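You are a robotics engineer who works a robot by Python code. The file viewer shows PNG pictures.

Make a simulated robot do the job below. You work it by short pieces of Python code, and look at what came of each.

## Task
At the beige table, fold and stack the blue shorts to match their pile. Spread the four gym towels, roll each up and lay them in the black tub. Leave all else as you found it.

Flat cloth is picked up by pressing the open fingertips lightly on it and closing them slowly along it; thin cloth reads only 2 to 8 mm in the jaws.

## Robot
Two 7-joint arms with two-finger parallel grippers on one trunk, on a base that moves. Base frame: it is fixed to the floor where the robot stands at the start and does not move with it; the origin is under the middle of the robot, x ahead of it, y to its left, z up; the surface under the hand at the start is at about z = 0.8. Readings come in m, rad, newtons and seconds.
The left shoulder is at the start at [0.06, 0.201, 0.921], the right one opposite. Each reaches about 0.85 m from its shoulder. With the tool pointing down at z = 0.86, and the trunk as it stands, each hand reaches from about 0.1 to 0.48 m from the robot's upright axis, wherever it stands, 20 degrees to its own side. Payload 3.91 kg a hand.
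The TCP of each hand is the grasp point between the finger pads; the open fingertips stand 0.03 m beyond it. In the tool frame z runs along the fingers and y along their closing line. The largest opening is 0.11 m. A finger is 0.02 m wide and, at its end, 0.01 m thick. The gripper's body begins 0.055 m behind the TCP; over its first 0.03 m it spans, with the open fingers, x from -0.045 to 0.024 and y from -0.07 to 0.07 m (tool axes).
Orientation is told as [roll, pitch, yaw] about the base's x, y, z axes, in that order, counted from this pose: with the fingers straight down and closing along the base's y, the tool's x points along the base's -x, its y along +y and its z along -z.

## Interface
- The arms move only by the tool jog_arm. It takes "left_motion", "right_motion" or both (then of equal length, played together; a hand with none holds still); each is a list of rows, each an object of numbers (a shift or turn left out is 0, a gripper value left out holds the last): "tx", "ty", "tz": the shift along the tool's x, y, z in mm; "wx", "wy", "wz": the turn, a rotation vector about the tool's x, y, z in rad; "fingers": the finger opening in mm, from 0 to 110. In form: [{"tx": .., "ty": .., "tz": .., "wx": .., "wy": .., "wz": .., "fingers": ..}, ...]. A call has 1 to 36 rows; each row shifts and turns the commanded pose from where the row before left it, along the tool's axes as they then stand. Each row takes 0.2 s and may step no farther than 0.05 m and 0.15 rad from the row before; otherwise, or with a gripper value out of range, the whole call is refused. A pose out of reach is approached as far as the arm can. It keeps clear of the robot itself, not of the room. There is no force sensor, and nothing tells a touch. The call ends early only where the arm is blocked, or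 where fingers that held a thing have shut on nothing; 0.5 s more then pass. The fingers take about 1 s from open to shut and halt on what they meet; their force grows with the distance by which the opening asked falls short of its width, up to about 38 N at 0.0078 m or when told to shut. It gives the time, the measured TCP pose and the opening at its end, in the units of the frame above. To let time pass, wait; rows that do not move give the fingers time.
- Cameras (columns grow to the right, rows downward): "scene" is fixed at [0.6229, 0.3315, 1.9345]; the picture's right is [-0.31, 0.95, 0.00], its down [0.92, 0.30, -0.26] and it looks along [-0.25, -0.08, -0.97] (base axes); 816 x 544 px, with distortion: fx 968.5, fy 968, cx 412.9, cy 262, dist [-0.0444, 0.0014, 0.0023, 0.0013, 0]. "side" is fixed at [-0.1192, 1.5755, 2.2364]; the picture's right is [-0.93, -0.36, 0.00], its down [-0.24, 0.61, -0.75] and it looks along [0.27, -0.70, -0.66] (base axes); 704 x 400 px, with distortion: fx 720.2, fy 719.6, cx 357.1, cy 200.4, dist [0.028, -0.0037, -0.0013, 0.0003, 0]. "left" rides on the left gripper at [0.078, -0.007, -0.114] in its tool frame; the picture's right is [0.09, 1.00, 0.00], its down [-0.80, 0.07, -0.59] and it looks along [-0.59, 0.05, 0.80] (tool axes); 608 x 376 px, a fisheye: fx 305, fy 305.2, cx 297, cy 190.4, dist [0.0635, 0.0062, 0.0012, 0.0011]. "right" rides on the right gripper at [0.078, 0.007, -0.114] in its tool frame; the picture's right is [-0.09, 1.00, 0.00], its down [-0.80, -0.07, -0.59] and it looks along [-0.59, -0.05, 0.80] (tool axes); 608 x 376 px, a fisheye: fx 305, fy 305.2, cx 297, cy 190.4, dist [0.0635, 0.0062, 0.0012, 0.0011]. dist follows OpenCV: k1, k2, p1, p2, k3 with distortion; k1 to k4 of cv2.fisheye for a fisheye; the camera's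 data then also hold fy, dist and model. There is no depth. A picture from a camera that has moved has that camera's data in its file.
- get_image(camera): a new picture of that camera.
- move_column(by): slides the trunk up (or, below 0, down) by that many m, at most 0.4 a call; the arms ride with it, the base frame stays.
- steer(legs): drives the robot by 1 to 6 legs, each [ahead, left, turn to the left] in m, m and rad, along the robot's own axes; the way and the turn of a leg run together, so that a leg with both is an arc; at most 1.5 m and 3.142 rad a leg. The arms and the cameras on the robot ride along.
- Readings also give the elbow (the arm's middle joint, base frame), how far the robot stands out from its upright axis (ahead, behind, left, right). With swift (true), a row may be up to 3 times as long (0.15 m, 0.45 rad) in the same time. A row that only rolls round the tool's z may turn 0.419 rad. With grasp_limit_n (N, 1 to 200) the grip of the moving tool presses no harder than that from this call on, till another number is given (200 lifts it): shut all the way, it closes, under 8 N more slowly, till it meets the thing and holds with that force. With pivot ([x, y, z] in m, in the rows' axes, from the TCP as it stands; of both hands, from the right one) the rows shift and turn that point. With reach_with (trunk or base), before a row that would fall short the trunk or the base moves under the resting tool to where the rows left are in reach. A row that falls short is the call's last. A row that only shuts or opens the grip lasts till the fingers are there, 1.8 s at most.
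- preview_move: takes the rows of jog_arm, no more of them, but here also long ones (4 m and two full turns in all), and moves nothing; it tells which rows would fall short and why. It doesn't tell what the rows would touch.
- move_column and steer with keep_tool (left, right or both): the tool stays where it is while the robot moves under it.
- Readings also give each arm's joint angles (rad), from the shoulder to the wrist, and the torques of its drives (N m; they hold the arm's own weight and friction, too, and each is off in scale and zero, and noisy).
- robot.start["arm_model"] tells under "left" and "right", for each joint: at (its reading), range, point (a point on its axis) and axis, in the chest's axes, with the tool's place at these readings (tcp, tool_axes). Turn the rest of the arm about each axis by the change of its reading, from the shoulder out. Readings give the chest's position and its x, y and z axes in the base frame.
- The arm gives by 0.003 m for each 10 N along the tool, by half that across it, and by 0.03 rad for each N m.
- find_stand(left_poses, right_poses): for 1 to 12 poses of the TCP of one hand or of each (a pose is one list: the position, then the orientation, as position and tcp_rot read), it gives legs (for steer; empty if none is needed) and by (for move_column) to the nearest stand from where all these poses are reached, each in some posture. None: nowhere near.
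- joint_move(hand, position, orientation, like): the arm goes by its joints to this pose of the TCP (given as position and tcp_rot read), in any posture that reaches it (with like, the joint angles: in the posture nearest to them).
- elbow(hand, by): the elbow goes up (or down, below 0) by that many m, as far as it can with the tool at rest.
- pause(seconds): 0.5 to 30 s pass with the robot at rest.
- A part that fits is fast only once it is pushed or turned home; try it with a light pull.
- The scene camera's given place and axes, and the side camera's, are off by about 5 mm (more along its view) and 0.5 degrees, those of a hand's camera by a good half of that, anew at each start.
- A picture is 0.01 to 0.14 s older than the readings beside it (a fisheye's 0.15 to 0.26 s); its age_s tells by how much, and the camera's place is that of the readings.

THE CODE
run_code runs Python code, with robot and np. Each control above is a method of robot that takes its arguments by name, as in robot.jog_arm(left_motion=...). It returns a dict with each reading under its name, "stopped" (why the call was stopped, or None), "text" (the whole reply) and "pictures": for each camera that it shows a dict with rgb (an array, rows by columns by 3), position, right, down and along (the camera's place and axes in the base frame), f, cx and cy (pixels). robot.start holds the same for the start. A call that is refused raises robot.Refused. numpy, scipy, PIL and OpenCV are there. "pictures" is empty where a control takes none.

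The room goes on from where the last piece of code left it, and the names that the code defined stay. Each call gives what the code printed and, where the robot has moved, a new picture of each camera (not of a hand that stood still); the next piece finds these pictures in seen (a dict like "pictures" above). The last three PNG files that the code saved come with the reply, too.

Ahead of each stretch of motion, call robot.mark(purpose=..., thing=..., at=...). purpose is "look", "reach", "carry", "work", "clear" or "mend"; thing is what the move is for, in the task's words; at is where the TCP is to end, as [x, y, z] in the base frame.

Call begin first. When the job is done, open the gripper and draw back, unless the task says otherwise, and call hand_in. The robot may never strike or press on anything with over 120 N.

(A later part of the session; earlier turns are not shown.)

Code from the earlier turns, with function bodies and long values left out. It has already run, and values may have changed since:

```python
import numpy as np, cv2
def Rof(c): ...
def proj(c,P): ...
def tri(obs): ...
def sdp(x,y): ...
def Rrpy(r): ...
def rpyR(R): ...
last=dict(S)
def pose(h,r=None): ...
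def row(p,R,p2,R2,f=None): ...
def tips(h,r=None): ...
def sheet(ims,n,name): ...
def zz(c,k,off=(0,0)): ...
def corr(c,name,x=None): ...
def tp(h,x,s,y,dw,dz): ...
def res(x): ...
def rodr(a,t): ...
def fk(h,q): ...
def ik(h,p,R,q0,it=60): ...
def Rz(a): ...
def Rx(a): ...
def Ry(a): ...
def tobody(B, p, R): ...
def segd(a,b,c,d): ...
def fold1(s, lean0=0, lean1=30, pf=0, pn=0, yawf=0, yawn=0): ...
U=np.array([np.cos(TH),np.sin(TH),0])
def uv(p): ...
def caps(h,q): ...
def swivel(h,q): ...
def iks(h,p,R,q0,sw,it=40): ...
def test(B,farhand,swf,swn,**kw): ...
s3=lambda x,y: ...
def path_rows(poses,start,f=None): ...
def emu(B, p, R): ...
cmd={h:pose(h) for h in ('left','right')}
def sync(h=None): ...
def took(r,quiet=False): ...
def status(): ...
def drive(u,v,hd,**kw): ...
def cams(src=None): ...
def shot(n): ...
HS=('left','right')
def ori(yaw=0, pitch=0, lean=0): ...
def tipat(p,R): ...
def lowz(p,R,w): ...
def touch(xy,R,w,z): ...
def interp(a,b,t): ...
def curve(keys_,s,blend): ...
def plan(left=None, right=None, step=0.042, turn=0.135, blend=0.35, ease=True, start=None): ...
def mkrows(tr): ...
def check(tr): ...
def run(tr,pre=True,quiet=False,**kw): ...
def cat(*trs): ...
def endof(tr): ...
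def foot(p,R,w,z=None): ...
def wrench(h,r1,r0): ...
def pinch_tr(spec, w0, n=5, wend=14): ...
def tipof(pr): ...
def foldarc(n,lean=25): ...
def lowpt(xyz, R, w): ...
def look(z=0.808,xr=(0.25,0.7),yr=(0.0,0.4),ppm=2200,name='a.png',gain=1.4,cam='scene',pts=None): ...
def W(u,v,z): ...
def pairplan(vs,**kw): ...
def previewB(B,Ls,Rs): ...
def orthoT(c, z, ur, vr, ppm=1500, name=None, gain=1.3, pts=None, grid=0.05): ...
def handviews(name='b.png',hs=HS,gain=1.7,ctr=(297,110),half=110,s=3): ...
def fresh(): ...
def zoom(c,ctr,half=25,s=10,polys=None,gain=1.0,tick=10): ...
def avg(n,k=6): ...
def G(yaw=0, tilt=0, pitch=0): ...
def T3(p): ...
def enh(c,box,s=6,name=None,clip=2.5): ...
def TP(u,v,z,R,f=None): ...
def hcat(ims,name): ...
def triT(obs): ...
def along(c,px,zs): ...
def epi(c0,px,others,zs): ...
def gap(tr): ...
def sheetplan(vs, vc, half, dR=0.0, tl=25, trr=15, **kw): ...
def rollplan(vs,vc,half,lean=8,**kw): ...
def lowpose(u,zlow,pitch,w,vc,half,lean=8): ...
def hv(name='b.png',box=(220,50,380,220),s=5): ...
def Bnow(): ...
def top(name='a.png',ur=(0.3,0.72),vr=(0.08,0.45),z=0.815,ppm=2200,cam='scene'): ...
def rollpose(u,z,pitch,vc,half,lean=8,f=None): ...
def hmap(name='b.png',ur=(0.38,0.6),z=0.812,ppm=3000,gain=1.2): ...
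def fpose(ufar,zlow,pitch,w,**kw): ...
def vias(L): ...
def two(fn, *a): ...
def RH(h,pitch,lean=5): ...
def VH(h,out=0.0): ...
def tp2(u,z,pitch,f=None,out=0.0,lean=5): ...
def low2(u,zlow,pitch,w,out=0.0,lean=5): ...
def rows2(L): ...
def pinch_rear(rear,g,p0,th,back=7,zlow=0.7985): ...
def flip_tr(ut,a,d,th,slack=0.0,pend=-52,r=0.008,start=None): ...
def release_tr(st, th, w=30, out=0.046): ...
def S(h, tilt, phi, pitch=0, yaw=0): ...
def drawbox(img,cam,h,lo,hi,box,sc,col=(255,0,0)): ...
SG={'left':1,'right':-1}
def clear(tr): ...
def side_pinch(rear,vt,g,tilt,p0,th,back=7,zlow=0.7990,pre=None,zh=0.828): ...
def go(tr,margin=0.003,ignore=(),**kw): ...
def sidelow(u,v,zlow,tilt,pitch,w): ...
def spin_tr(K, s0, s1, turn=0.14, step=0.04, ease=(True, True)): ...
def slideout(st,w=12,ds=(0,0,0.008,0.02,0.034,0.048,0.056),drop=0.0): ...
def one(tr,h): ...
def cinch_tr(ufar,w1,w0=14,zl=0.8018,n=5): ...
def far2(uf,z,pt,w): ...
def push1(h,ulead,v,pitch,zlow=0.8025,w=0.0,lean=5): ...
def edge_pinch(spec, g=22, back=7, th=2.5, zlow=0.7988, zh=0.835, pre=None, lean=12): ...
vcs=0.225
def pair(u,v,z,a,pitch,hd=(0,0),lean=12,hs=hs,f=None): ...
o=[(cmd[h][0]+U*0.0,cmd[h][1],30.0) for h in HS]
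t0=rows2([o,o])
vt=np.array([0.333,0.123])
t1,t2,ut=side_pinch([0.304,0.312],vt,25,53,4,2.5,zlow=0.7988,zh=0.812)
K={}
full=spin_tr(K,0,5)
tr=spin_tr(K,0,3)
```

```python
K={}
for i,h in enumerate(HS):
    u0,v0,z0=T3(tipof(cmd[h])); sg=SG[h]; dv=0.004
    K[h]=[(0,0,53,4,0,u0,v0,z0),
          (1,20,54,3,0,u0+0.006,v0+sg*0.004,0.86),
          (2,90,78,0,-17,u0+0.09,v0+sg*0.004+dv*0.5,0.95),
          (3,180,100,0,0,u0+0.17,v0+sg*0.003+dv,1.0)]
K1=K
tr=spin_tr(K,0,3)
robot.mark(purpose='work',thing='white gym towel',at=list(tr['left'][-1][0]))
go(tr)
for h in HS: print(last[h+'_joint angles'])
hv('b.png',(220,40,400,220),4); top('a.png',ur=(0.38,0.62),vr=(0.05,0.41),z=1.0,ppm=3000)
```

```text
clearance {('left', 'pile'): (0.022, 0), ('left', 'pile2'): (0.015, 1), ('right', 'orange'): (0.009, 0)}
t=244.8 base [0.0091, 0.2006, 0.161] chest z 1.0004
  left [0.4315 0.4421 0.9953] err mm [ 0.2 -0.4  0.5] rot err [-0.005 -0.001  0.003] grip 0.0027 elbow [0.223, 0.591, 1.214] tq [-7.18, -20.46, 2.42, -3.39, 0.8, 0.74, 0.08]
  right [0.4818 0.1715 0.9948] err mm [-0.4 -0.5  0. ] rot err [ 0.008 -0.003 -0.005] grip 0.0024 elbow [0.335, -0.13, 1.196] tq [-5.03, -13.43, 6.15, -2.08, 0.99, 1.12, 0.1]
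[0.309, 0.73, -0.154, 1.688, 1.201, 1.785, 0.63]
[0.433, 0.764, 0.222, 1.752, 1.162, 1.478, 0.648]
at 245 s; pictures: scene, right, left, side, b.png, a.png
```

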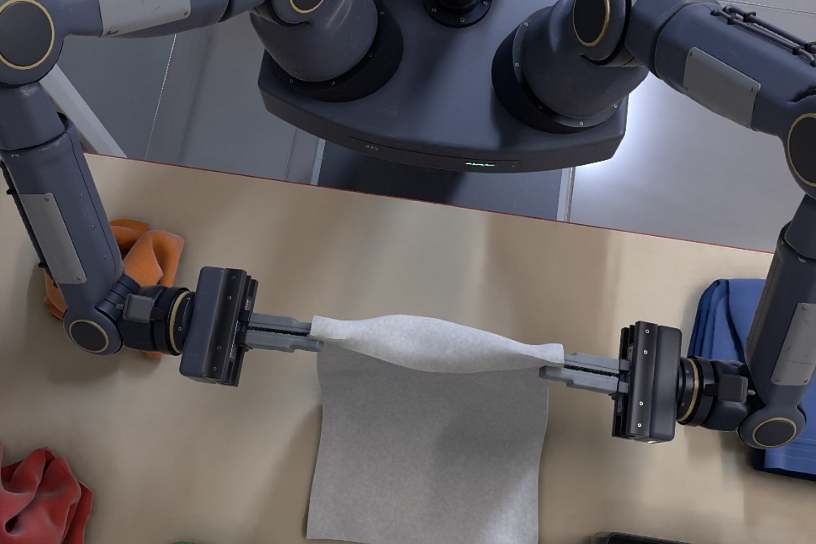

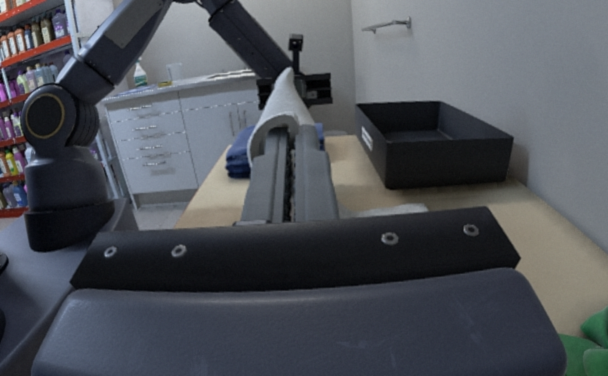

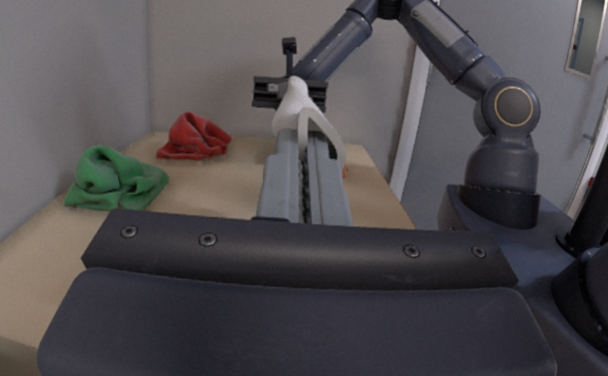

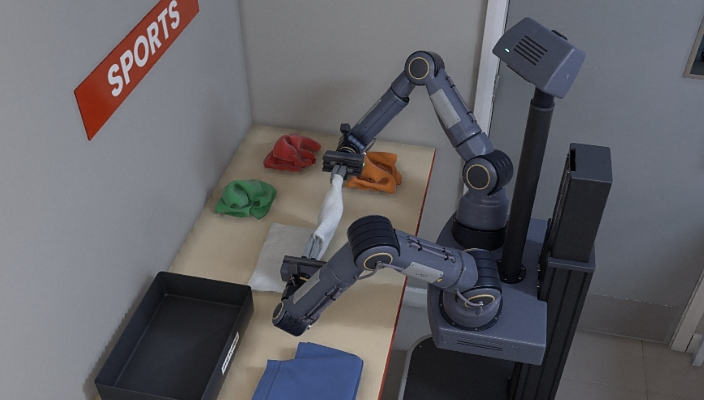

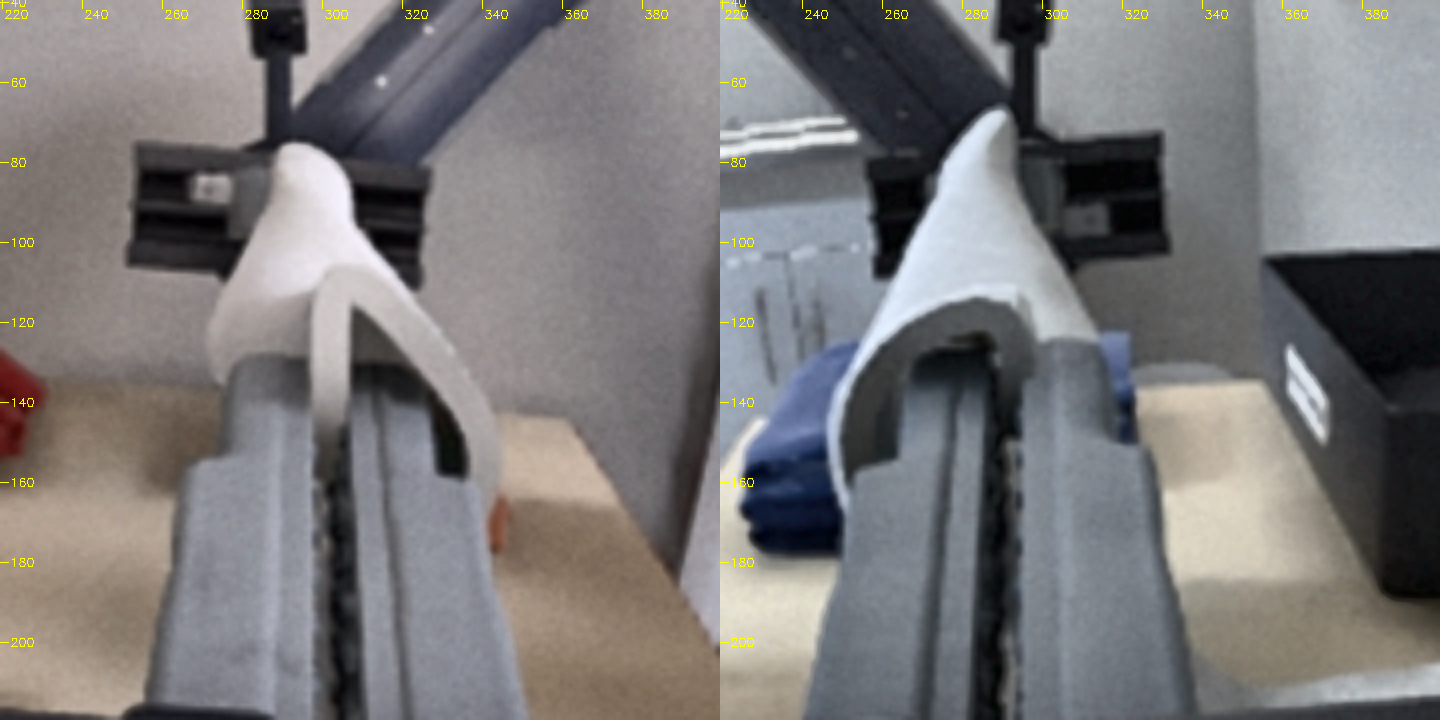

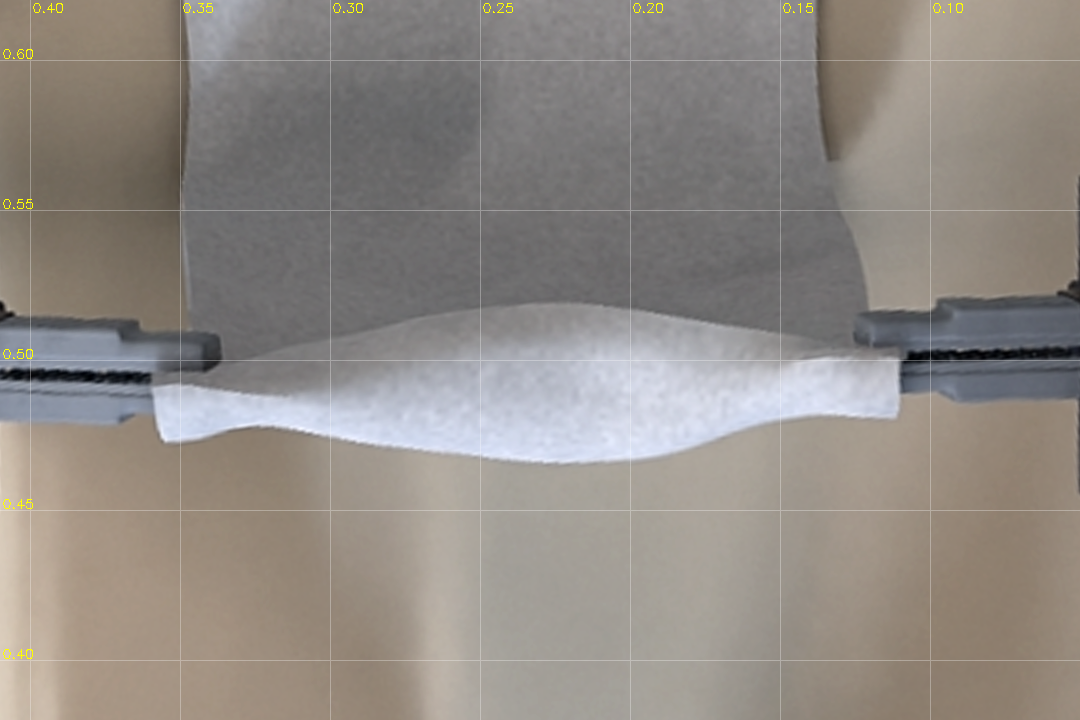

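```python
K={}
for i,h in enumerate(HS):
    sg=SG[h]; k3=K1[h][3]; u3,v3=k3[5],k3[6]
    K[h]=[k3,(4,255,84,0,15,u3-0.04,v3+sg*0.003-0.002,0.945),(4.6,305,64,0,16,u3-0.11,v3+sg*0.003-0.004,0.865),(5,325,51,0,14,u3-0.152,v3+sg*0.002-0.006,0.820)]
tr=spin_tr(K,3,5); print(len(tr['left']),check(tr)[:400])
robot.mark(purpose='work',thing='white gym towel',at=list(tr['left'][-1][0]))
go(tr)
for h in HS: print(last[h+'_joint angles'])
hv('b.png',(220,40,400,220),4); top('a.png',ur=(0.28,0.7),vr=(0.05,0.41),z=0.815,ppm=2200)
```

```text
21 every row is in reach
clearance {('left', 'pile'): (0.002, 18), ('left', 'pile2'): (0.015, 18), ('left', 'table'): (0.029, 20), ('right', 'orange'): (-0.002, 18), ('right', 'table'): (0.029, 20)}
NOT RUN
Traceback (most recent call last):
  File "code110", line 8, in <module>
    go(tr)
    ~~^^^^
  File "code82", line 10, in go
    if bad: print('NOT RUN'); raise RuntimeError('clearance')
                              ^^^^^^^^^^^^^^^^^^^^^^^^^^^^^^^
RuntimeError: clearance
at 245 s; pictures: scene, side
```

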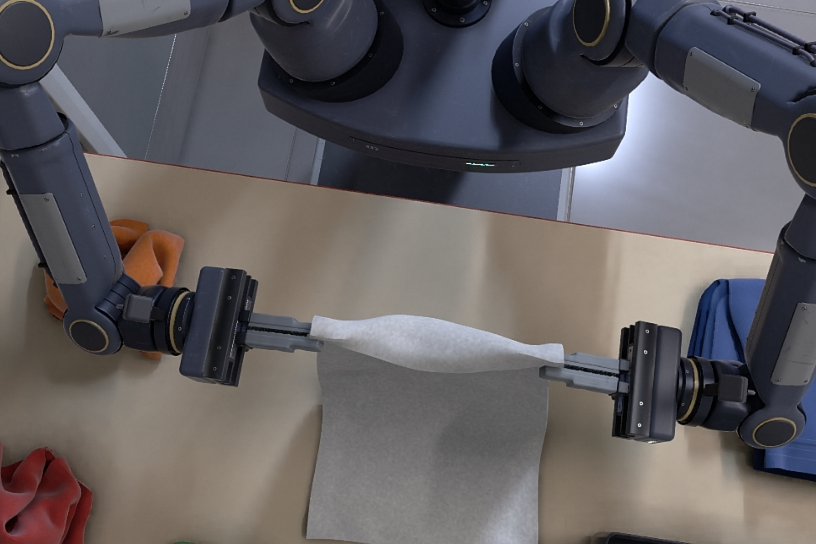

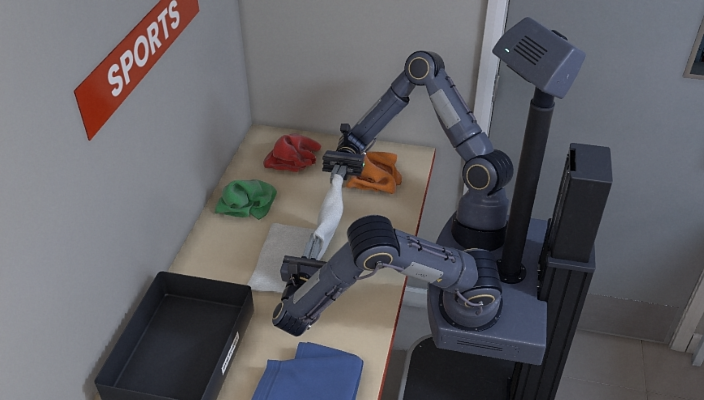

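```python
K={}
for i,h in enumerate(HS):
    sg=SG[h]; k3=K1[h][3]; u3,v3=k3[5],k3[6]
    K[h]=[k3,(4,255,80,0,15,u3-0.045,v3+sg*0.003-0.002,0.95),(4.6,303,57,0,18,u3-0.118,v3+sg*0.003-0.003,0.868),(5,325,48,0,17,u3-0.157,v3+sg*0.002-0.004,0.820)]
tr=spin_tr(K,3,5); print(len(tr['left']),check(tr)[:400])
robot.mark(purpose='work',thing='white gym towel',at=list(tr['left'][-1][0]))
go(tr)
for h in HS: print(last[h+'_joint angles'])
hv('b.png',(220,40,400,220),4); top('a.png',ur=(0.28,0.7),vr=(0.05,0.41),z=0.815,ppm=2200)
```

```text
21 every row is in reach
clearance {('left', 'pile'): (0.019, 20), ('left', 'pile2'): (0.017, 20), ('right', 'orange'): (0.002, 18)}
NOT RUN
Traceback (most recent call last):
  File "code111", line 8, in <module>
    go(tr)
    ~~^^^^
  File "code82", line 10, in go
    if bad: print('NOT RUN'); raise RuntimeError('clearance')
                              ^^^^^^^^^^^^^^^^^^^^^^^^^^^^^^^
RuntimeError: clearance
at 245 s; pictures: scene, side
```

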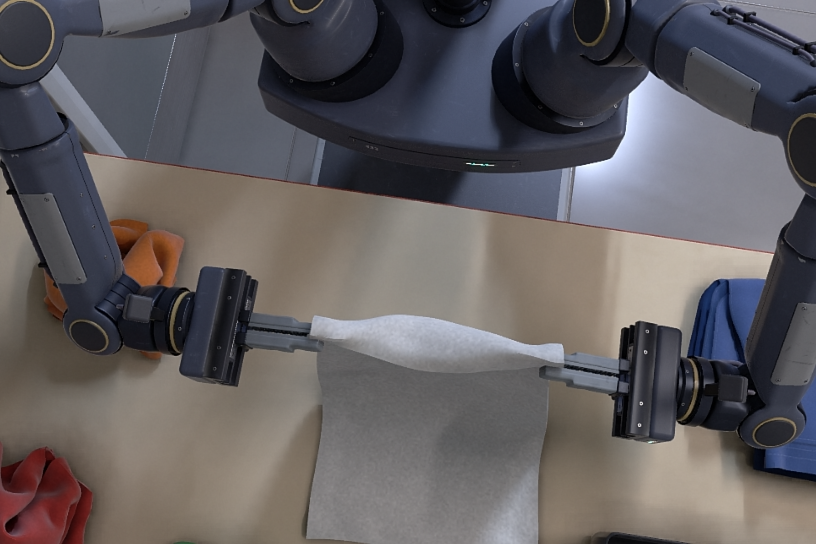

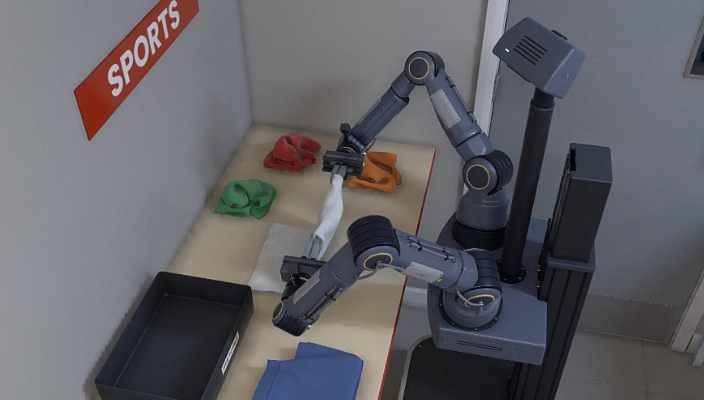

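```python
K={}
for i,h in enumerate(HS):
    sg=SG[h]; k3=K1[h][3]; u3,v3=k3[5],k3[6]
    K[h]=[k3,(4,255,80,0,15,u3-0.045,v3+sg*0.003+0.002,0.95),(4.6,303,57,0,18,u3-0.118,v3+sg*0.003+0.003,0.868),(5,325,48,0,17,u3-0.157,v3+sg*0.002+0.003,0.820)]
tr=spin_tr(K,3,5)
robot.mark(purpose='work',thing='white gym towel',at=list(tr['left'][-1][0]))
go(tr)
for h in HS: print(last[h+'_joint angles'])
hv('b.png',(220,40,400,220),4); top('a.png',ur=(0.28,0.7),vr=(0.05,0.41),z=0.815,ppm=2200)
```

```text
clearance {('left', 'pile'): (0.019, 20), ('left', 'pile2'): (0.01, 20), ('right', 'orange'): (0.008, 18)}
t=250.0 base [0.0091, 0.2006, 0.161] chest z 1.0008
  left [0.2704 0.4138 0.8404] err mm [0.1 0.1 0.3] rot err [ 0.004  0.001 -0.002] grip 0.0027 elbow [0.166, 0.53, 1.288] tq [-3.13, -10.17, 0.57, -1.02, 0.15, 0.53, 0.06]
  right [0.3192 0.1554 0.8404] err mm [-0.1 -0.1  0.3] rot err [0.004 0.001 0.001] grip 0.0024 elbow [0.27, -0.086, 1.275] tq [-2.17, -7.29, 1.94, -0.73, 0.28, 0.86, 0.11]
[-0.033, 0.456, -0.653, 2.454, 1.199, 0.848, 2.709]
[0.136, 0.48, -0.094, 2.52, 1.557, 0.541, 2.621]
at 250 s; pictures: scene, right, left, side, b.png, a.png
```

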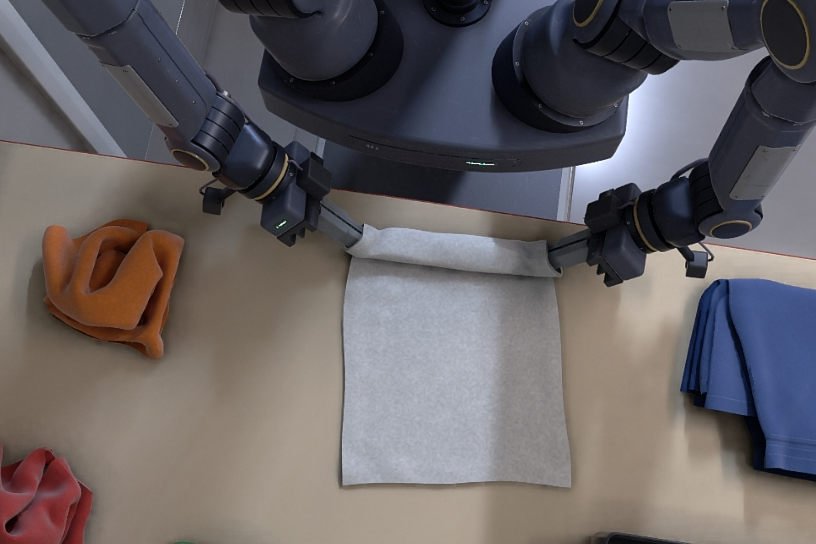

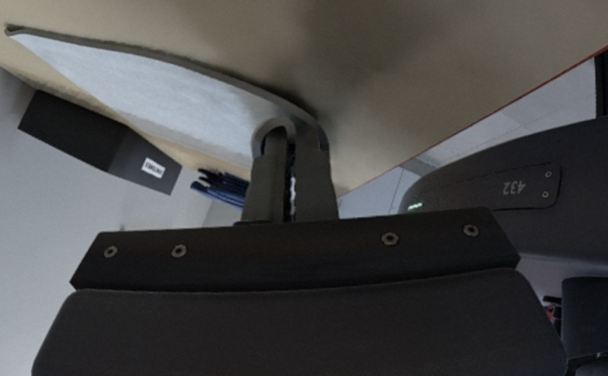

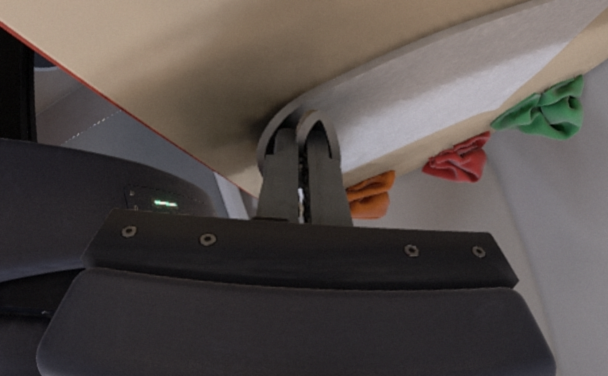

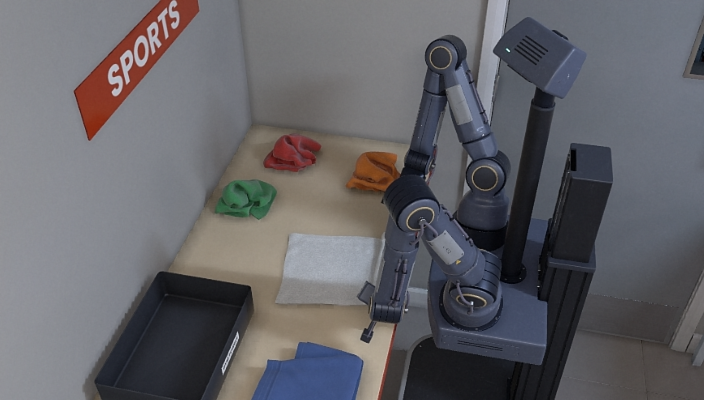

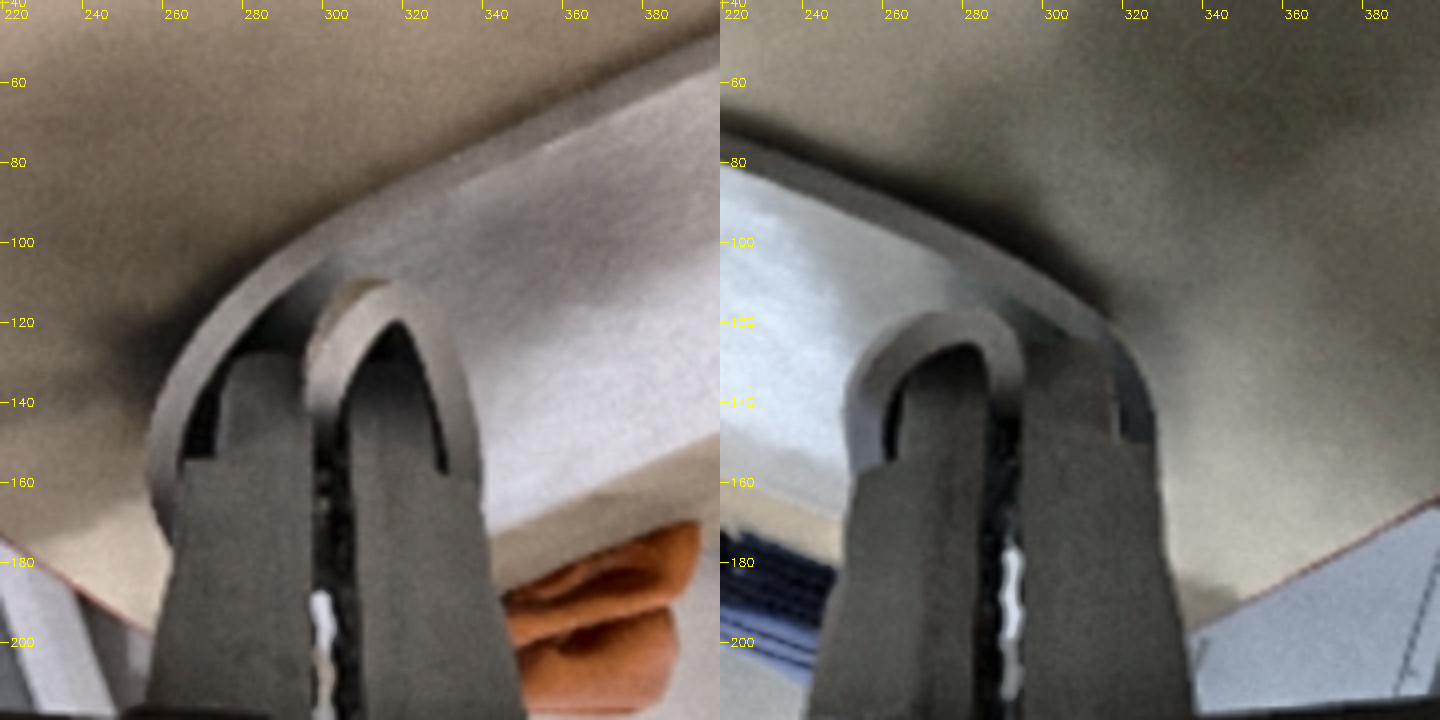

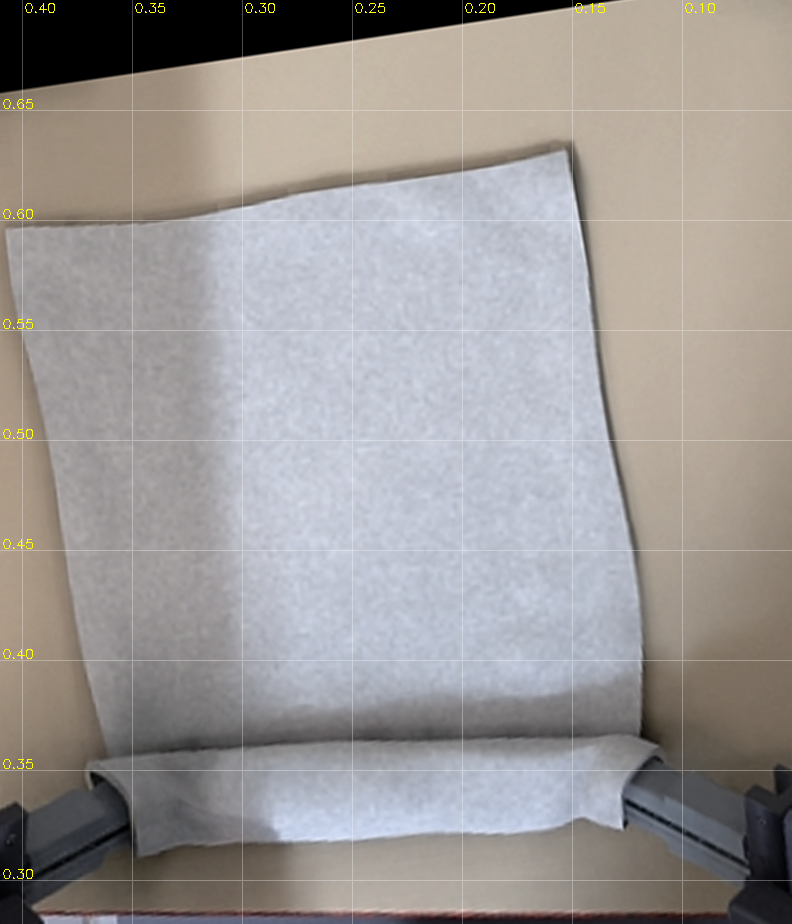

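```python
def out_tr(h,w=9.0,ds=(0,0.006,0.016,0.028,0.038),rise=0.55):
    p,R=cmd[h]; a=-R[:,2].copy(); a[2]*=rise; a/=np.linalg.norm(a)
    return {h:[(p,R,w)]+[(p+a*d,R,w) for d in ds]}
def unwind_tr(h,st,k0,hov,tilt,p0,w0,zmid=0.856):
    u0,v0,z0=T3(tipof(st[h])); u1,v1,z1=T3(tipof(hov[:2]))
    K={h:[(0,*k0,u0,v0,z0),(1,k0[0]*0.7,(k0[1]+tilt)/2,0,k0[3]*0.6,u0*0.7+u1*0.3,v0,zmid),(2,k0[0]*0.25,tilt,p0*0.7,0,u1,v0*0.5+v1*0.5,zmid),(3,0,tilt,p0,0,u1,v1,z1)]}
    tu=spin_tr(K,0,3,turn=0.40)
    return {h:[(p,R,float(w0) if i>2 else None) for i,(p,R,_) in enumerate(tu[h])]}
t1=out_tr('left')
hov=sidelow(0.334,[0.345,0.13],0.832,50,2,60)[0]
t2=unwind_tr('left',endof(t1),(325,48,0,17),hov,50,2,60)
print(clear(t2))
robot.mark(purpose='reach',thing='white gym towel',at=list(hov[0]))
go(t1,quiet=True); go(t2,swift=True)
print(last['left_joint angles'])
enh(shot('left'),(180,20,460,240),4,'b.png',clip=1.5); top('a.png',ur=(0.28,0.5),vr=(0.05,0.43),z=0.812,ppm=3000)
```

```text
{('left', 'pile2'): (0.014, 15), ('left', 'pile'): (0.014, 15)}
clearance {('left', 'pile'): (0.019, 1), ('left', 'pile2'): (0.007, 2)}
clearance {('left', 'pile2'): (0.014, 15), ('left', 'pile'): (0.014, 15)}
t=260.0 base [0.0091, 0.2006, 0.161] chest z 1.0008
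  left [0.2726 0.4164 0.8603] err mm [0.9 0.8 0.1] rot err [-0.004 -0.003 -0.005] grip 0.0595 elbow [0.106, 0.599, 1.271] tq [-3.74, -13.84, 2.17, -1.45, 0.36, 0.65, 0.06]
  right [0.3194 0.1553 0.8406] err mm [ 0.1 -0.2  0.5] rot err [ 0.002 -0.     0.003] grip 0.0024 elbow [0.27, -0.086, 1.275] tq [-3.01, -7.4, 2.74, -0.42, 0.13, 0.97, 0.15]
[0.637, 0.377, 0.168, 2.309, 0.599, 0.792, -2.571]
at 260 s; pictures: scene, left, side, b.png, a.png
```

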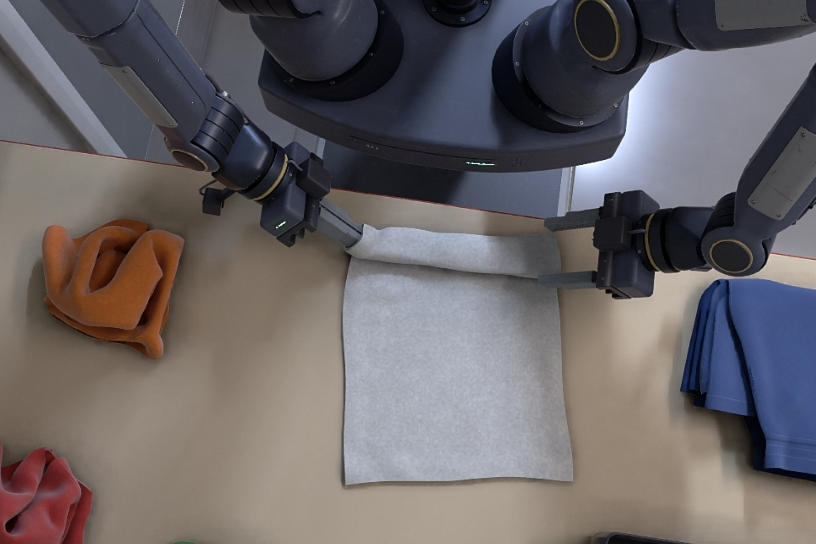

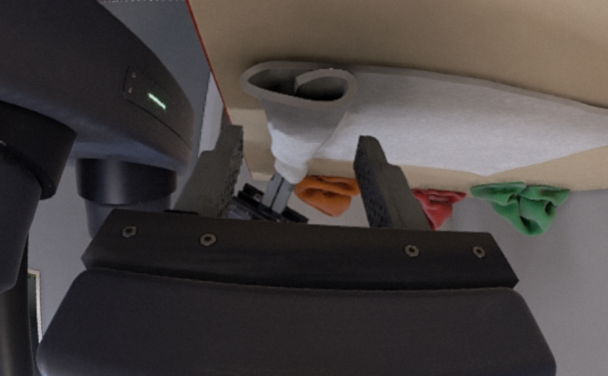

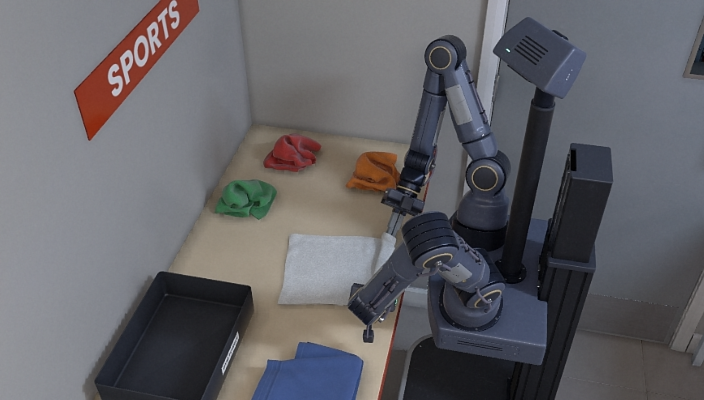

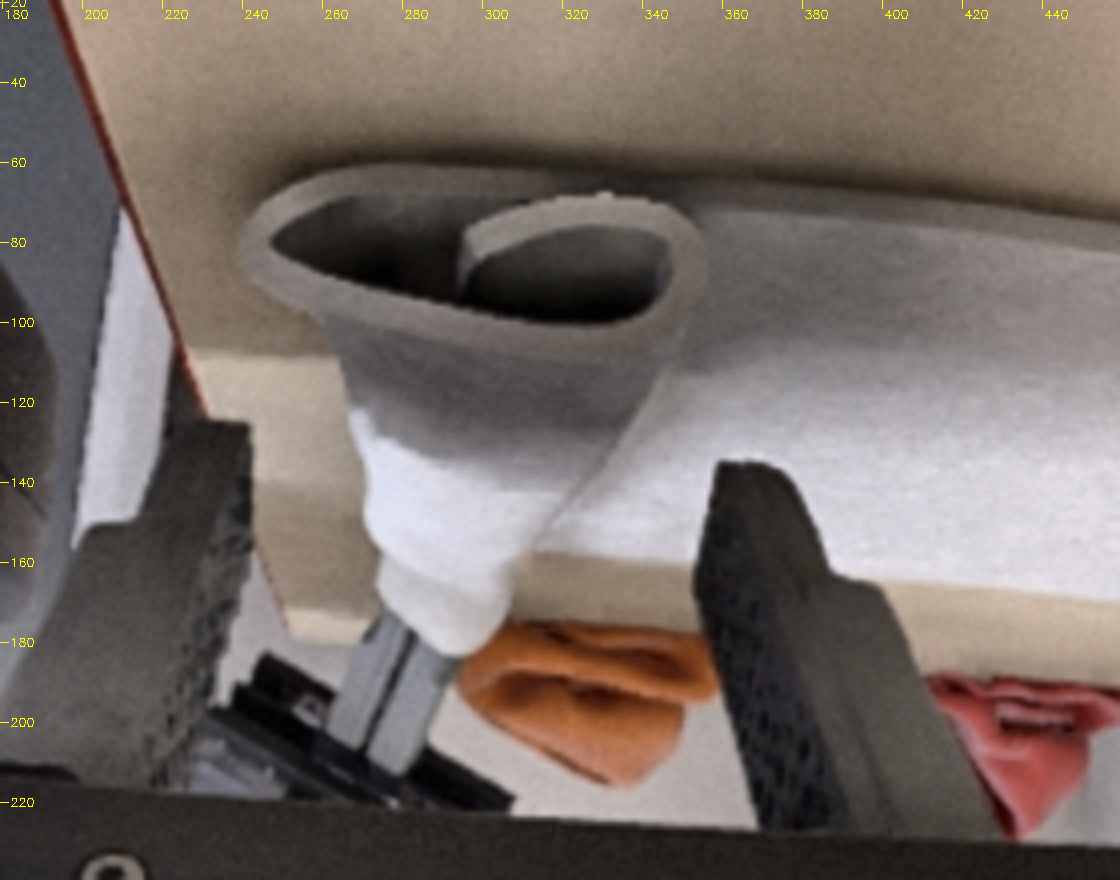

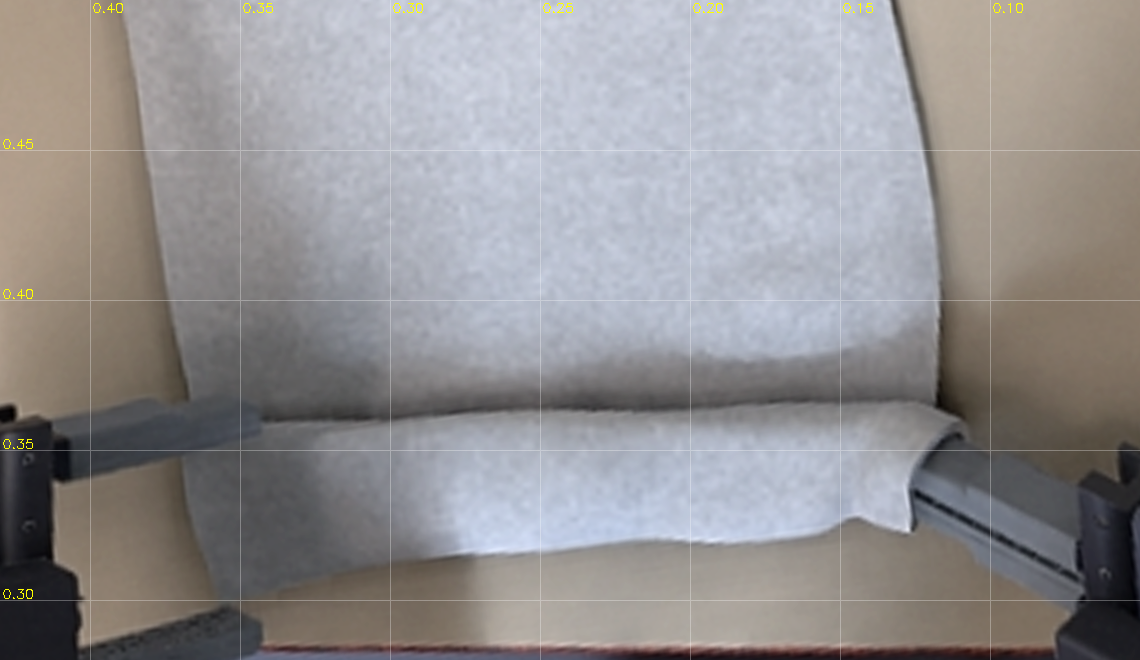

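```python
YAW=[5,0]
t1,t2,ut=side_pinch([0.303,0.32],[0.343,0.14],31,51,9,6.0,back=7,zlow=0.7990,zh=0.826)
tr=one(cat(t1,t2),'left')
robot.mark(purpose='reach',thing='white gym towel',at=list(tr['left'][-1][0]))
go(tr)
enh(shot('left'),(220,50,380,220),4,'b.png',clip=1.5)
t1=out_tr('right')
hov=sidelow(0.333,[0.345,0.135],0.832,51,8,36)[1]
t2=unwind_tr('right',endof(t1),(325,48,0,17),hov,51,8,36)
print(clear(t1),clear(t2))
```

```text
clearance {('left', 'pile'): (0.019, 0), ('left', 'pile2'): (0.009, 7), ('left', 'table'): (0.023, 10)}
t=262.3 base [0.009, 0.2006, 0.161] chest z 1.0009
  left [0.2607 0.4111 0.8319] err mm [-0.8 -0.9  3. ] rot err [-0.01  -0.001 -0.007] grip 0.0056 elbow [0.092, 0.642, 1.239] tq [-2.11, -12.87, 0.45, -2.34, 0.06, -0.91, 0.08]
  right [0.319  0.1551 0.8405] err mm [-0.3 -0.4  0.4] rot err [ 0.003 -0.001  0.001] grip 0.0024 elbow [0.271, -0.086, 1.275] tq [-2.9, -7.88, 2.72, -0.21, 0.11, 0.92, 0.16]
{('right', 'orange'): (0.005, 3)} {('right', 'orange'): (0.013, 0)}
at 262 s; pictures: scene, left, side, b.png
```

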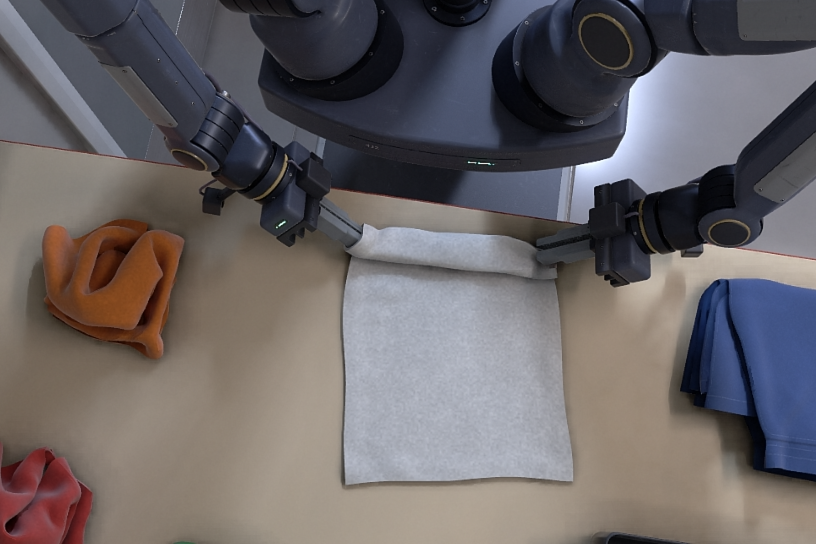

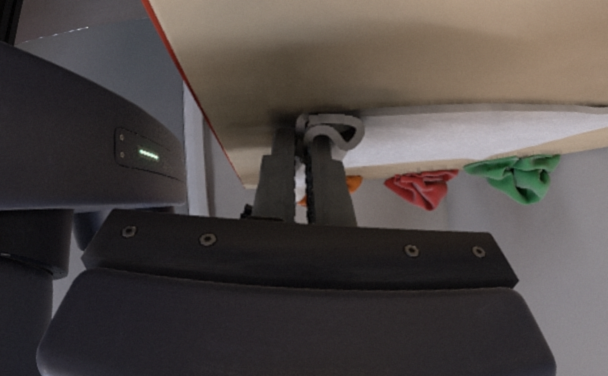

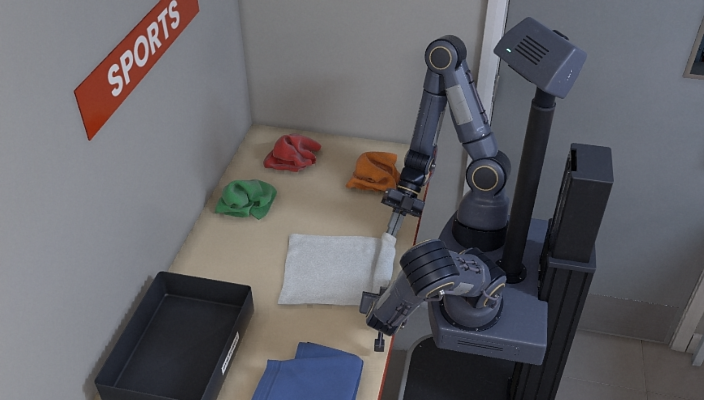

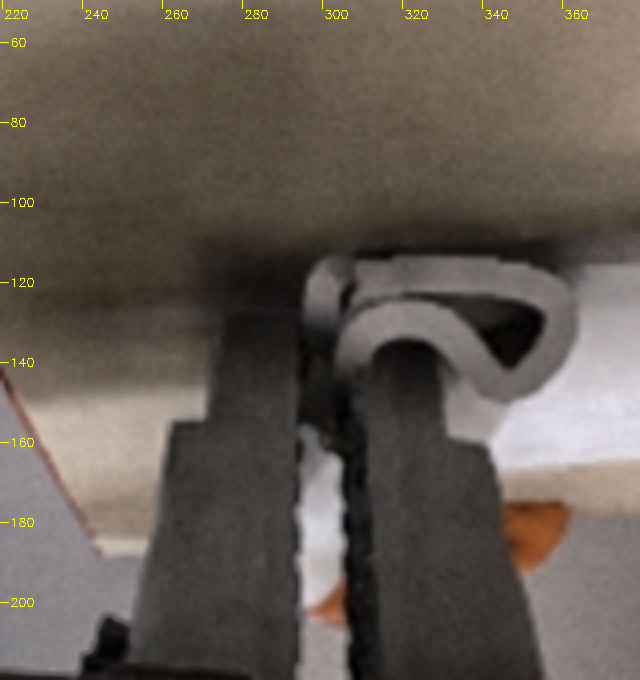

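```python
robot.mark(purpose='reach',thing='white gym towel',at=list(hov[0]))
go(t1,quiet=True); go(t2,swift=True)
print(last['right_joint angles'])
enh(shot('right'),(180,20,460,240),4,'b.png',clip=1.5); top('a.png',ur=(0.28,0.5),vr=(0.05,0.43),z=0.812,ppm=3000)
```

```text
clearance {('right', 'orange'): (0.005, 3)}
clearance {('right', 'orange'): (0.013, 0)}
t=268.2 base [0.0091, 0.2006, 0.161] chest z 1.0009
  left [0.261  0.411  0.8319] err mm [-0.5 -1.   3. ] rot err [-0.01  -0.003 -0.005] grip 0.0056 elbow [0.093, 0.642, 1.239] tq [-1.89, -13.17, 0.78, -1.75, 0.1, -0.85, 0.08]
  right [0.3085 0.1619 0.8623] err mm [-0.3 -0.1  0.4] rot err [ 0.004 -0.002 -0.003] grip 0.0358 elbow [0.248, -0.203, 1.216] tq [-1.98, -8.89, 5.09, -0.33, 0.18, 0.74, 0.01]
[0.911, 0.581, 0.801, 2.466, 0.532, 0.298, -2.365]
at 268 s; pictures: scene, right, side, b.png, a.png
```

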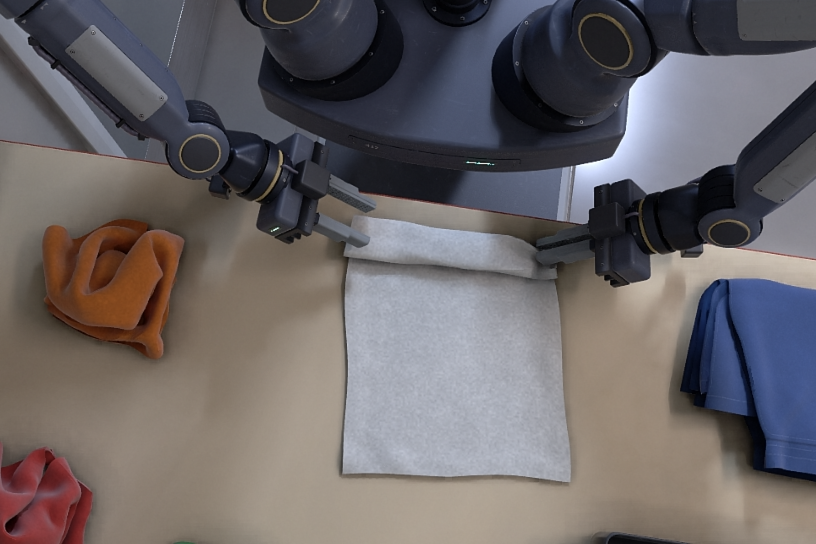

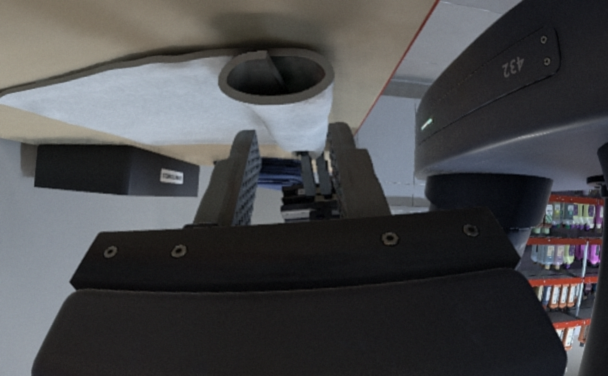

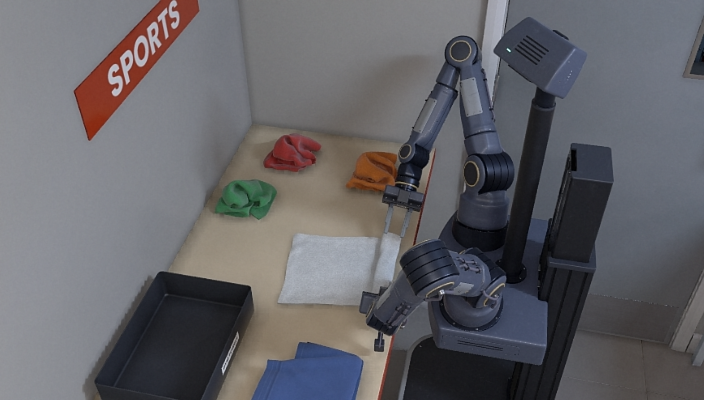

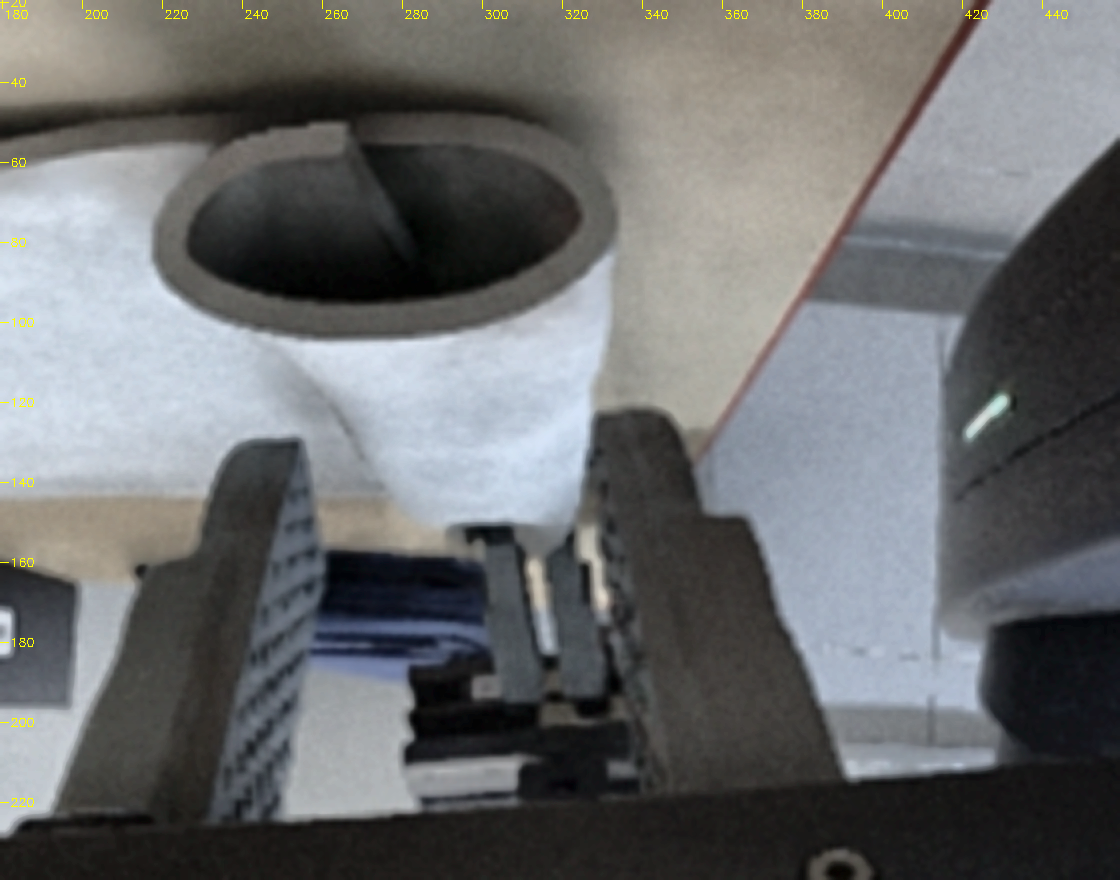

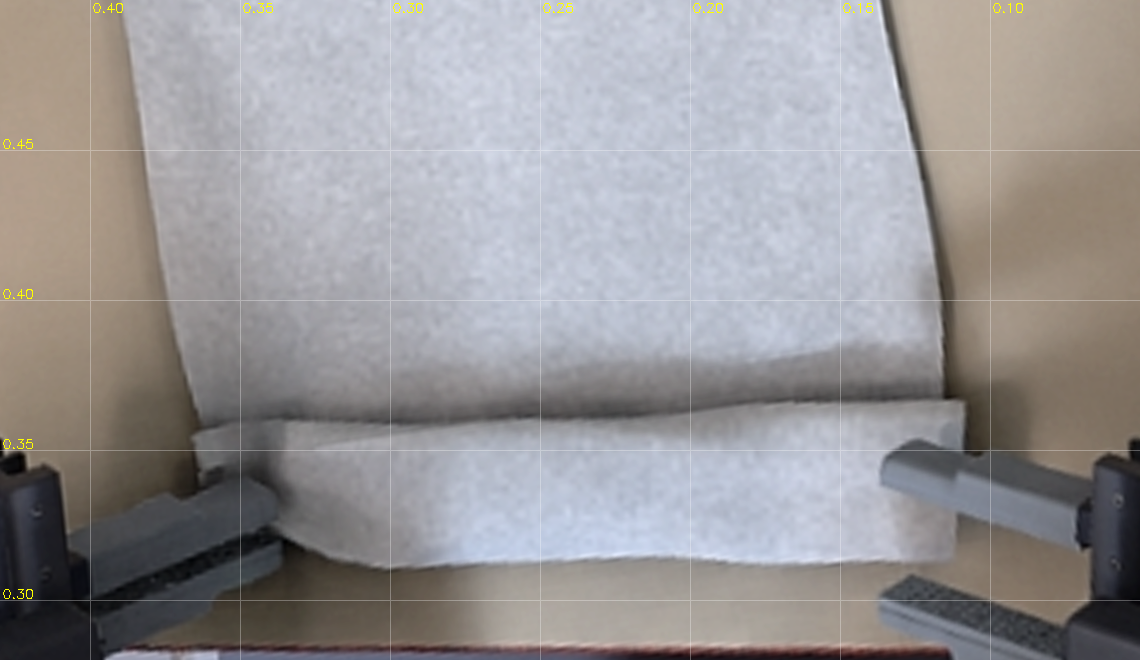

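```python
YAW=[5,5]
t1,t2,ut=side_pinch([0.303,0.313],[0.343,0.139],31,51,8,5.5,back=8,zlow=0.7992,zh=0.826)
tr=one(cat(t1,t2),'right')
robot.mark(purpose='reach',thing='white gym towel',at=list(tr['right'][-1][0]))
go(tr)
hv('b.png',(220,50,380,220),4); top('a.png',ur=(0.28,0.5),vr=(0.05,0.43),z=0.812,ppm=3000)
```

```text
clearance {('right', 'orange'): (0.027, 6), ('right', 'table'): (0.023, 5)}
t=270.1 base [0.009, 0.2006, 0.161] chest z 1.0009
  left [0.2608 0.411  0.8319] err mm [-0.7 -1.   3. ] rot err [-0.01  -0.003 -0.006] grip 0.0056 elbow [0.093, 0.642, 1.239] tq [-1.86, -12.66, 0.51, -1.55, 0.06, -0.91, 0.01]
  right [0.3082 0.1661 0.8315] err mm [-3.  -0.6  2.6] rot err [ 0.013 -0.002  0.008] grip 0.0063 elbow [0.273, -0.23, 1.161] tq [-1.91, -9.36, 2.59, -1.15, 0.08, -0.95, 0.13]
at 270 s; pictures: scene, right, side, b.png, a.png
```

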